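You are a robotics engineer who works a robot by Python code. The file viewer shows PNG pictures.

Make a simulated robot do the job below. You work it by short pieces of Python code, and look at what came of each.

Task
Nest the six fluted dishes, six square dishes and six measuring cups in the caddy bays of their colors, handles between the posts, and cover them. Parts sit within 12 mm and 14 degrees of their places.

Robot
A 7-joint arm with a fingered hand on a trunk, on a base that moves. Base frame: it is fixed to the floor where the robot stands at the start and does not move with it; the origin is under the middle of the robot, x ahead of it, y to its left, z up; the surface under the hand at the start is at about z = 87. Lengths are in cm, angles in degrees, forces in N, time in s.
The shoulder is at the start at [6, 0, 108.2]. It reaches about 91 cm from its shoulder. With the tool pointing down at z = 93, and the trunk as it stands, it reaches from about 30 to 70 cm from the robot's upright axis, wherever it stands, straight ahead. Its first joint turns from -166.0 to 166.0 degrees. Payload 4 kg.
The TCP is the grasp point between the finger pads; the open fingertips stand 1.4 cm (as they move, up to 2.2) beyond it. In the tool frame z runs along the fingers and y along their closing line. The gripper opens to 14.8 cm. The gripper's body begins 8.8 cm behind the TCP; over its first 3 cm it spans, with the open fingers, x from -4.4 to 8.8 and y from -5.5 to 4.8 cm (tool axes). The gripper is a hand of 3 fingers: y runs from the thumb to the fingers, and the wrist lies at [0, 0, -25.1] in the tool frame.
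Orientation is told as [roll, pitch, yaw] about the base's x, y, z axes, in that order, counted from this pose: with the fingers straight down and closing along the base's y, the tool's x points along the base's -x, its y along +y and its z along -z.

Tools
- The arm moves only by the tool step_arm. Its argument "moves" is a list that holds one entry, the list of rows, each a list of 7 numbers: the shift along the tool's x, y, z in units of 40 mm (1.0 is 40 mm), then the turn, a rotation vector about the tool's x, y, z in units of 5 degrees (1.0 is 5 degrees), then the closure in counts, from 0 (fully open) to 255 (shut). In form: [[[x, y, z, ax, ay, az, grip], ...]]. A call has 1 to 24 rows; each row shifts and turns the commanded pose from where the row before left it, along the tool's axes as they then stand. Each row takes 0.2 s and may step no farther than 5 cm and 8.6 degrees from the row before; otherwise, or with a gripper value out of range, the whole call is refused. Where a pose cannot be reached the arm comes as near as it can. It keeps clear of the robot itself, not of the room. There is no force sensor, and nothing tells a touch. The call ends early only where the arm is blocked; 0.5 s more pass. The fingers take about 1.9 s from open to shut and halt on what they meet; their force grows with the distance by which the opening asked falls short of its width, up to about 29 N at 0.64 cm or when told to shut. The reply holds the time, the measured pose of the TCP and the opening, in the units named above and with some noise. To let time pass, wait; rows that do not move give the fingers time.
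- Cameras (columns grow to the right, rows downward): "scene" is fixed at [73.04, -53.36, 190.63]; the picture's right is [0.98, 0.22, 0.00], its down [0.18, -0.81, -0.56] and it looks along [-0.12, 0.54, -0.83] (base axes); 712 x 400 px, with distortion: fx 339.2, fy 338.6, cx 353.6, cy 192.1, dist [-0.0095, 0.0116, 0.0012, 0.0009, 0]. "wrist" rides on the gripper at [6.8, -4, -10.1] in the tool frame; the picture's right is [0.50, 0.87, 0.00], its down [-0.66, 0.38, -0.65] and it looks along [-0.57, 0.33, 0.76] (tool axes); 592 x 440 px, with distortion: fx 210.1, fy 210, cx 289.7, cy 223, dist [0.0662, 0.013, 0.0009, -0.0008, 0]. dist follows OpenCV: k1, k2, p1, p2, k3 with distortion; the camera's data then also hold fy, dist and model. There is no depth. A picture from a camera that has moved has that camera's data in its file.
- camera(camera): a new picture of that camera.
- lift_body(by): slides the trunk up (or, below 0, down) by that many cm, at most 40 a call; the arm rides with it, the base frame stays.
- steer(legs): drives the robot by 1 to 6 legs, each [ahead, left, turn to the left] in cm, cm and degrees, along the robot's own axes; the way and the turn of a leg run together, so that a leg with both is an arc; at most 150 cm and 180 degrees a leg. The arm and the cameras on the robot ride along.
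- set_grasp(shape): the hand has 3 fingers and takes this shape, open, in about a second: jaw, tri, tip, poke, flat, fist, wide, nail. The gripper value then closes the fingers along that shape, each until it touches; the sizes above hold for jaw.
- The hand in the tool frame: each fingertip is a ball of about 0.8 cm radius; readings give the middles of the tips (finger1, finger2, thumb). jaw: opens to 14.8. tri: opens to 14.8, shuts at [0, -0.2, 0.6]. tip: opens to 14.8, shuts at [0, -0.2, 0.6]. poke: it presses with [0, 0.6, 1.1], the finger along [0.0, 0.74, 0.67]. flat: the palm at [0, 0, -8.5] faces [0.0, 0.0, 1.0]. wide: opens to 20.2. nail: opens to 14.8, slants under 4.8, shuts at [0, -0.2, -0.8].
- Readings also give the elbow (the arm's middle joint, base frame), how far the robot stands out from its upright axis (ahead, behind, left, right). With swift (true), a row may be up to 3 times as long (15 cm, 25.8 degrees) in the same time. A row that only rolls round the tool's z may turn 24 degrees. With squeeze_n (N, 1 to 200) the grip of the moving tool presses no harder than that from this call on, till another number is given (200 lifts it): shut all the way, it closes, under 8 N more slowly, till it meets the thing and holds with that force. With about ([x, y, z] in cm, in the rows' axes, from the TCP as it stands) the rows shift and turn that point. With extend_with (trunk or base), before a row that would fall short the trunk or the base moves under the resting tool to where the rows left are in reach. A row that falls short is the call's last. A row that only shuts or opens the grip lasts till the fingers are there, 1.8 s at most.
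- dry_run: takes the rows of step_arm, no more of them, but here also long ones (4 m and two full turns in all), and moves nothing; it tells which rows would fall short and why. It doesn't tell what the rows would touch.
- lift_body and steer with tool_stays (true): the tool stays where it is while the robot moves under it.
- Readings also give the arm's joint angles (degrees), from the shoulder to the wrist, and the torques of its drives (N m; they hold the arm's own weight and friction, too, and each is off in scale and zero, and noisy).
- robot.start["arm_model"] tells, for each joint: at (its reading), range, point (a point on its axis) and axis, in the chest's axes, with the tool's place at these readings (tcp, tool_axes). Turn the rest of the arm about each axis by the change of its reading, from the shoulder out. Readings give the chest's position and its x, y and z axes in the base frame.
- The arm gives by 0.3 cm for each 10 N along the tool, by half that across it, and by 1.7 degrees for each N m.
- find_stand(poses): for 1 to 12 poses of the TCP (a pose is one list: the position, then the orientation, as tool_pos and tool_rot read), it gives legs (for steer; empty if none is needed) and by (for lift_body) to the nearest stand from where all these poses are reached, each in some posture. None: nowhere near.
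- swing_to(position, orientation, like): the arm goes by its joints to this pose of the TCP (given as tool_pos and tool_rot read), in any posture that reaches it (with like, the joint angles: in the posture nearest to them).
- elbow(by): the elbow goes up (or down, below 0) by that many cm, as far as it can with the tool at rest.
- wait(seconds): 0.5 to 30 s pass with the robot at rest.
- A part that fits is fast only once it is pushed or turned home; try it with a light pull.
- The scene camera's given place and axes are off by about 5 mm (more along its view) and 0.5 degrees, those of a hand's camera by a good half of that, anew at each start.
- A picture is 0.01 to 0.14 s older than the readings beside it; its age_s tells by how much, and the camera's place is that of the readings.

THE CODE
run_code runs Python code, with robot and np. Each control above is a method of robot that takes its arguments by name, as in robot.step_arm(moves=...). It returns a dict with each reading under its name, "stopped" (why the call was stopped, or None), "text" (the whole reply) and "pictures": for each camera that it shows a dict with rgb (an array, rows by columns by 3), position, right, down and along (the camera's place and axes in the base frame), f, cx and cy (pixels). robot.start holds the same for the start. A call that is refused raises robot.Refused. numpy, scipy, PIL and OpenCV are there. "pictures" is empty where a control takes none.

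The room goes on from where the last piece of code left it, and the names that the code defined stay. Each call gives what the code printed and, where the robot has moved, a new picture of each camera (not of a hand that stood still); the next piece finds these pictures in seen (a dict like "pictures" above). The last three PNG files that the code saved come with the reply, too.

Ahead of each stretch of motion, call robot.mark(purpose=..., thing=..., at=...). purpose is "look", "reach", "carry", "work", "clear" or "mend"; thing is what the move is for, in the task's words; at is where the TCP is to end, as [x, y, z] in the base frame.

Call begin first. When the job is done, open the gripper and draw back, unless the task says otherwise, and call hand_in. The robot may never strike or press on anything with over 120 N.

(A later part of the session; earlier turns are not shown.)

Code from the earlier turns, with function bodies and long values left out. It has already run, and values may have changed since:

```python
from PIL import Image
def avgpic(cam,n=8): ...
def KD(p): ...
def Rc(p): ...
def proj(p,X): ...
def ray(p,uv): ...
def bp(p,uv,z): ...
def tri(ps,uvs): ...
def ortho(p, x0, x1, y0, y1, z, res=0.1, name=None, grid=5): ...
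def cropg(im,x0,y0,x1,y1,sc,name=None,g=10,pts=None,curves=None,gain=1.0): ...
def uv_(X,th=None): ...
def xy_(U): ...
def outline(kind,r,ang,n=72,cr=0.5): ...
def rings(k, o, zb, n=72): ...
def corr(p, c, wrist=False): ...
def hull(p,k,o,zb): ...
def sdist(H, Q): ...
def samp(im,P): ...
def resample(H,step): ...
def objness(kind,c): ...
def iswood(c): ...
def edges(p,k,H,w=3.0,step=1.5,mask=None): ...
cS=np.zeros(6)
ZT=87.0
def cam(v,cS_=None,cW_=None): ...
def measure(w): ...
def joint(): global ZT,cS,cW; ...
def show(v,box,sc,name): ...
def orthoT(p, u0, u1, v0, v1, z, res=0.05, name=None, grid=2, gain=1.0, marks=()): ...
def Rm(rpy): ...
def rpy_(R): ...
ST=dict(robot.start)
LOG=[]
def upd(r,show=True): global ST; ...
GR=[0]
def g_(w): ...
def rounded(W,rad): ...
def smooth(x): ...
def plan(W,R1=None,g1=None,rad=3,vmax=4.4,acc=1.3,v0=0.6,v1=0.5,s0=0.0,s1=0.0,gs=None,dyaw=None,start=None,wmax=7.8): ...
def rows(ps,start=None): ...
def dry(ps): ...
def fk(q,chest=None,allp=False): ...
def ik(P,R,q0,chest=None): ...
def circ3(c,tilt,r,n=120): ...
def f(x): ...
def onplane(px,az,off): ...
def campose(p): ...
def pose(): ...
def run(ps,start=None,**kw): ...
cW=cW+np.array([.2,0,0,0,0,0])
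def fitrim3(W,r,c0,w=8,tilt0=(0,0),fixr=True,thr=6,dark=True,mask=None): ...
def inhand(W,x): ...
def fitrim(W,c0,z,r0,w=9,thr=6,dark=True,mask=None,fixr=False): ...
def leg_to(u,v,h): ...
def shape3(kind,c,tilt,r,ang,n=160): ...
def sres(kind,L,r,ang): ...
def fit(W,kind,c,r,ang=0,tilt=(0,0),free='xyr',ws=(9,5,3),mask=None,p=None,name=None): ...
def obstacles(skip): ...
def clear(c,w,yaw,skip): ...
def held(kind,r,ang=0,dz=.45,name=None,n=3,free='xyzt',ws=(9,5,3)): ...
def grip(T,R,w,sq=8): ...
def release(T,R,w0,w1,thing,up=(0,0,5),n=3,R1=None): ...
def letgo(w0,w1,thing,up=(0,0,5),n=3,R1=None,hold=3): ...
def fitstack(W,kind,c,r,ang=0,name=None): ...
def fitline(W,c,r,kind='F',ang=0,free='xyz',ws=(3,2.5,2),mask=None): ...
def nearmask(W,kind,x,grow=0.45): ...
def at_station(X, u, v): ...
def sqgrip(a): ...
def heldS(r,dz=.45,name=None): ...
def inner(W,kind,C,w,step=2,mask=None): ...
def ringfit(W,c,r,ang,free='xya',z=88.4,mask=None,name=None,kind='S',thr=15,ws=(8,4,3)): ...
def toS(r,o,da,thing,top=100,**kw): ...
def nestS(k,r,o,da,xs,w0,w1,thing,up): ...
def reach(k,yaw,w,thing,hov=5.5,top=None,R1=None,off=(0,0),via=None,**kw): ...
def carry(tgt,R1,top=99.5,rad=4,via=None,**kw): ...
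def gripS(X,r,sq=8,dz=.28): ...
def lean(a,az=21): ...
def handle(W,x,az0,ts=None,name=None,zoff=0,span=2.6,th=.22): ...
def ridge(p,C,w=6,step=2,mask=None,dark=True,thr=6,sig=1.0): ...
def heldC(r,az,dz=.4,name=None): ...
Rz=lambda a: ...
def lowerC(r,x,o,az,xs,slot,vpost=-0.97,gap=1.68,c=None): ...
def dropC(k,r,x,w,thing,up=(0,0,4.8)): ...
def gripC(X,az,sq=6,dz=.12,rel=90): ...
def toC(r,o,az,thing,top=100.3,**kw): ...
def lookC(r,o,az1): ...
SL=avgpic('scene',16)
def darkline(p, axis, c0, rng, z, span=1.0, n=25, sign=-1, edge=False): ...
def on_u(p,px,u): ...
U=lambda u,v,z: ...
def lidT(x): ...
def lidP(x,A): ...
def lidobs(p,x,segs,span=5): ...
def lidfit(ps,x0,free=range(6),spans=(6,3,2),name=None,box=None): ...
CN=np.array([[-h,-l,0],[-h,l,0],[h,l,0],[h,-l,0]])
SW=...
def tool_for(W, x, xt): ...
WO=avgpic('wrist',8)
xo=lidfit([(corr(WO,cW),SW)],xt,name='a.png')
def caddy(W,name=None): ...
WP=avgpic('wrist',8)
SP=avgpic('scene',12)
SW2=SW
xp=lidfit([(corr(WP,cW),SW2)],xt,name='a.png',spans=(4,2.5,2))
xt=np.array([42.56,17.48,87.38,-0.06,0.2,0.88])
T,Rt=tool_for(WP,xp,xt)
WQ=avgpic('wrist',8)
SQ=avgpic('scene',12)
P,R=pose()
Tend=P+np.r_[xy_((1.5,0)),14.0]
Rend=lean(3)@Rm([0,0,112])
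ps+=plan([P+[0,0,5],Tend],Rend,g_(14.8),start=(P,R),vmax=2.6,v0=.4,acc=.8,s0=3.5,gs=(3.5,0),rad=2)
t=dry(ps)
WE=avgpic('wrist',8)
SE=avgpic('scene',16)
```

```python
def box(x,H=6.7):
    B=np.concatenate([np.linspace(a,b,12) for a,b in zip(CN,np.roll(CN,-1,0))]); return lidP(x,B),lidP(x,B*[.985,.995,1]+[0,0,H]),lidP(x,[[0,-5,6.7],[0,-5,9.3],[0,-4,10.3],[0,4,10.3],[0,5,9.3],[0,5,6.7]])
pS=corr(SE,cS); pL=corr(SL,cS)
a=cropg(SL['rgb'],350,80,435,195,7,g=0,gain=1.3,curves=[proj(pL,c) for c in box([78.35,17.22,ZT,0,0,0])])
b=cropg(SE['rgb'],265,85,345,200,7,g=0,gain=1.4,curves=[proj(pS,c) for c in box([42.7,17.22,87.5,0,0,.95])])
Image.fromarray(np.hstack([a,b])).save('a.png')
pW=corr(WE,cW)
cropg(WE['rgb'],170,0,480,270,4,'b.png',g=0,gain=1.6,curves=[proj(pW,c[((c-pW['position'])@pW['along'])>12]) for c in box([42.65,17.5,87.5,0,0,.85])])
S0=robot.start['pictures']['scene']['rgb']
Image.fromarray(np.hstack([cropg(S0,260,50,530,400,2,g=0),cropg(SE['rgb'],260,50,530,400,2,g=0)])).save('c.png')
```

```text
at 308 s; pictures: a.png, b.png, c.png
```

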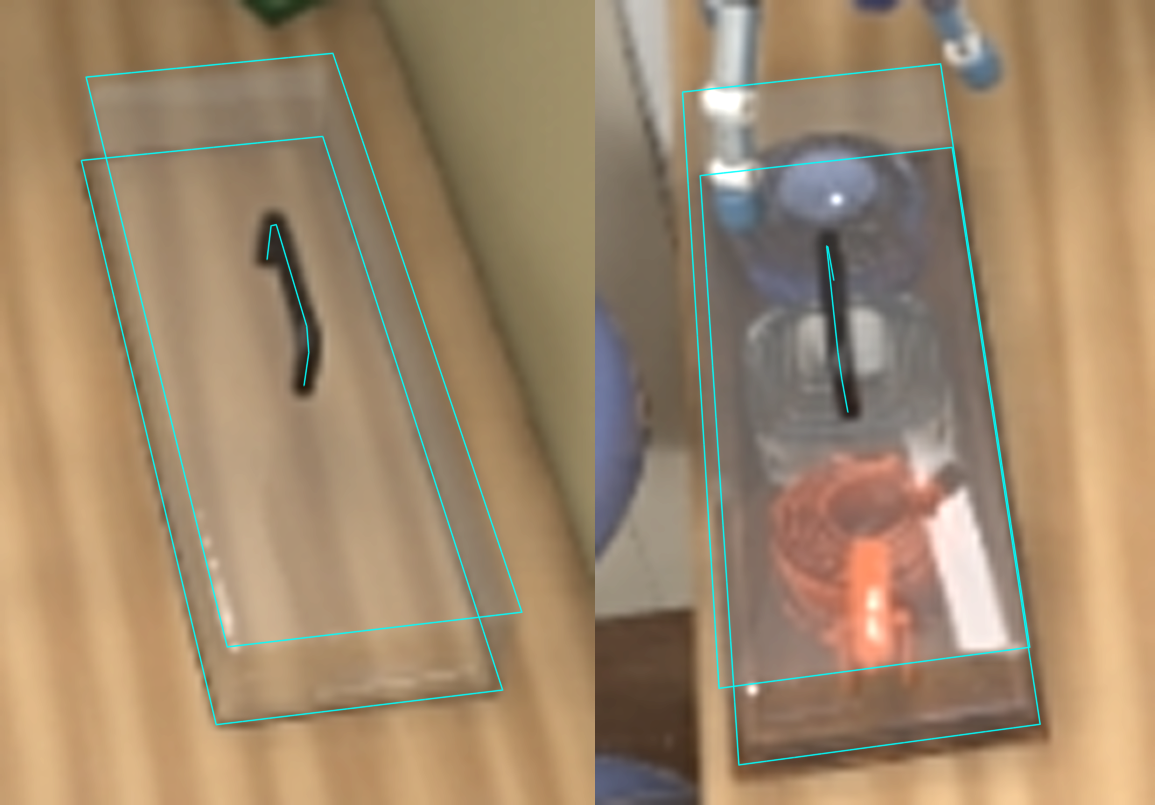

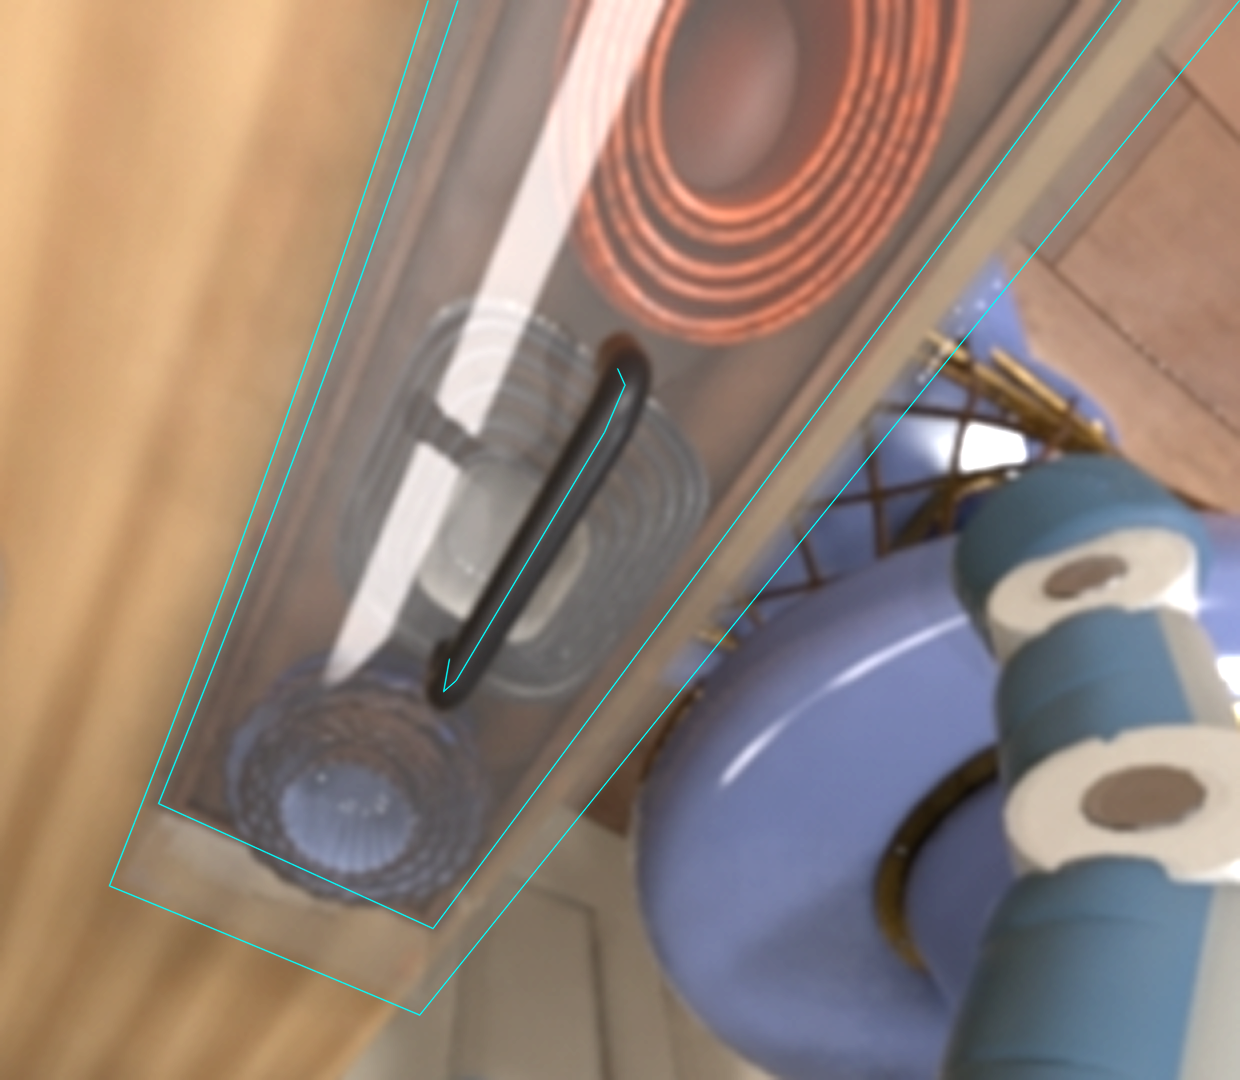

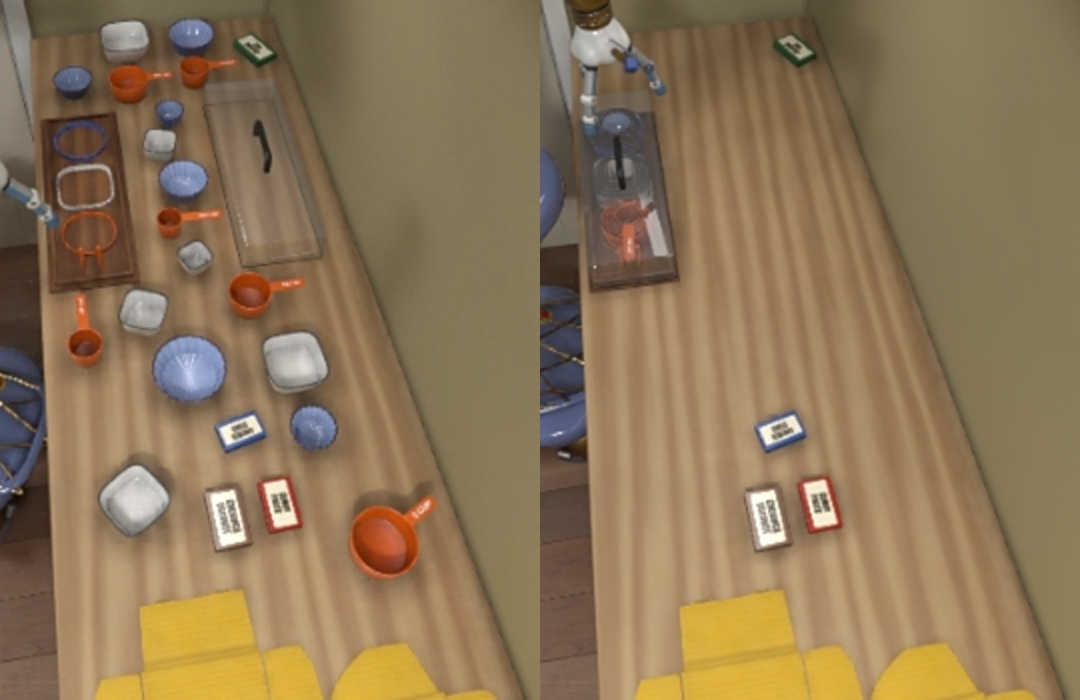

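Request:
hand_in()

```text
Handed in.
```

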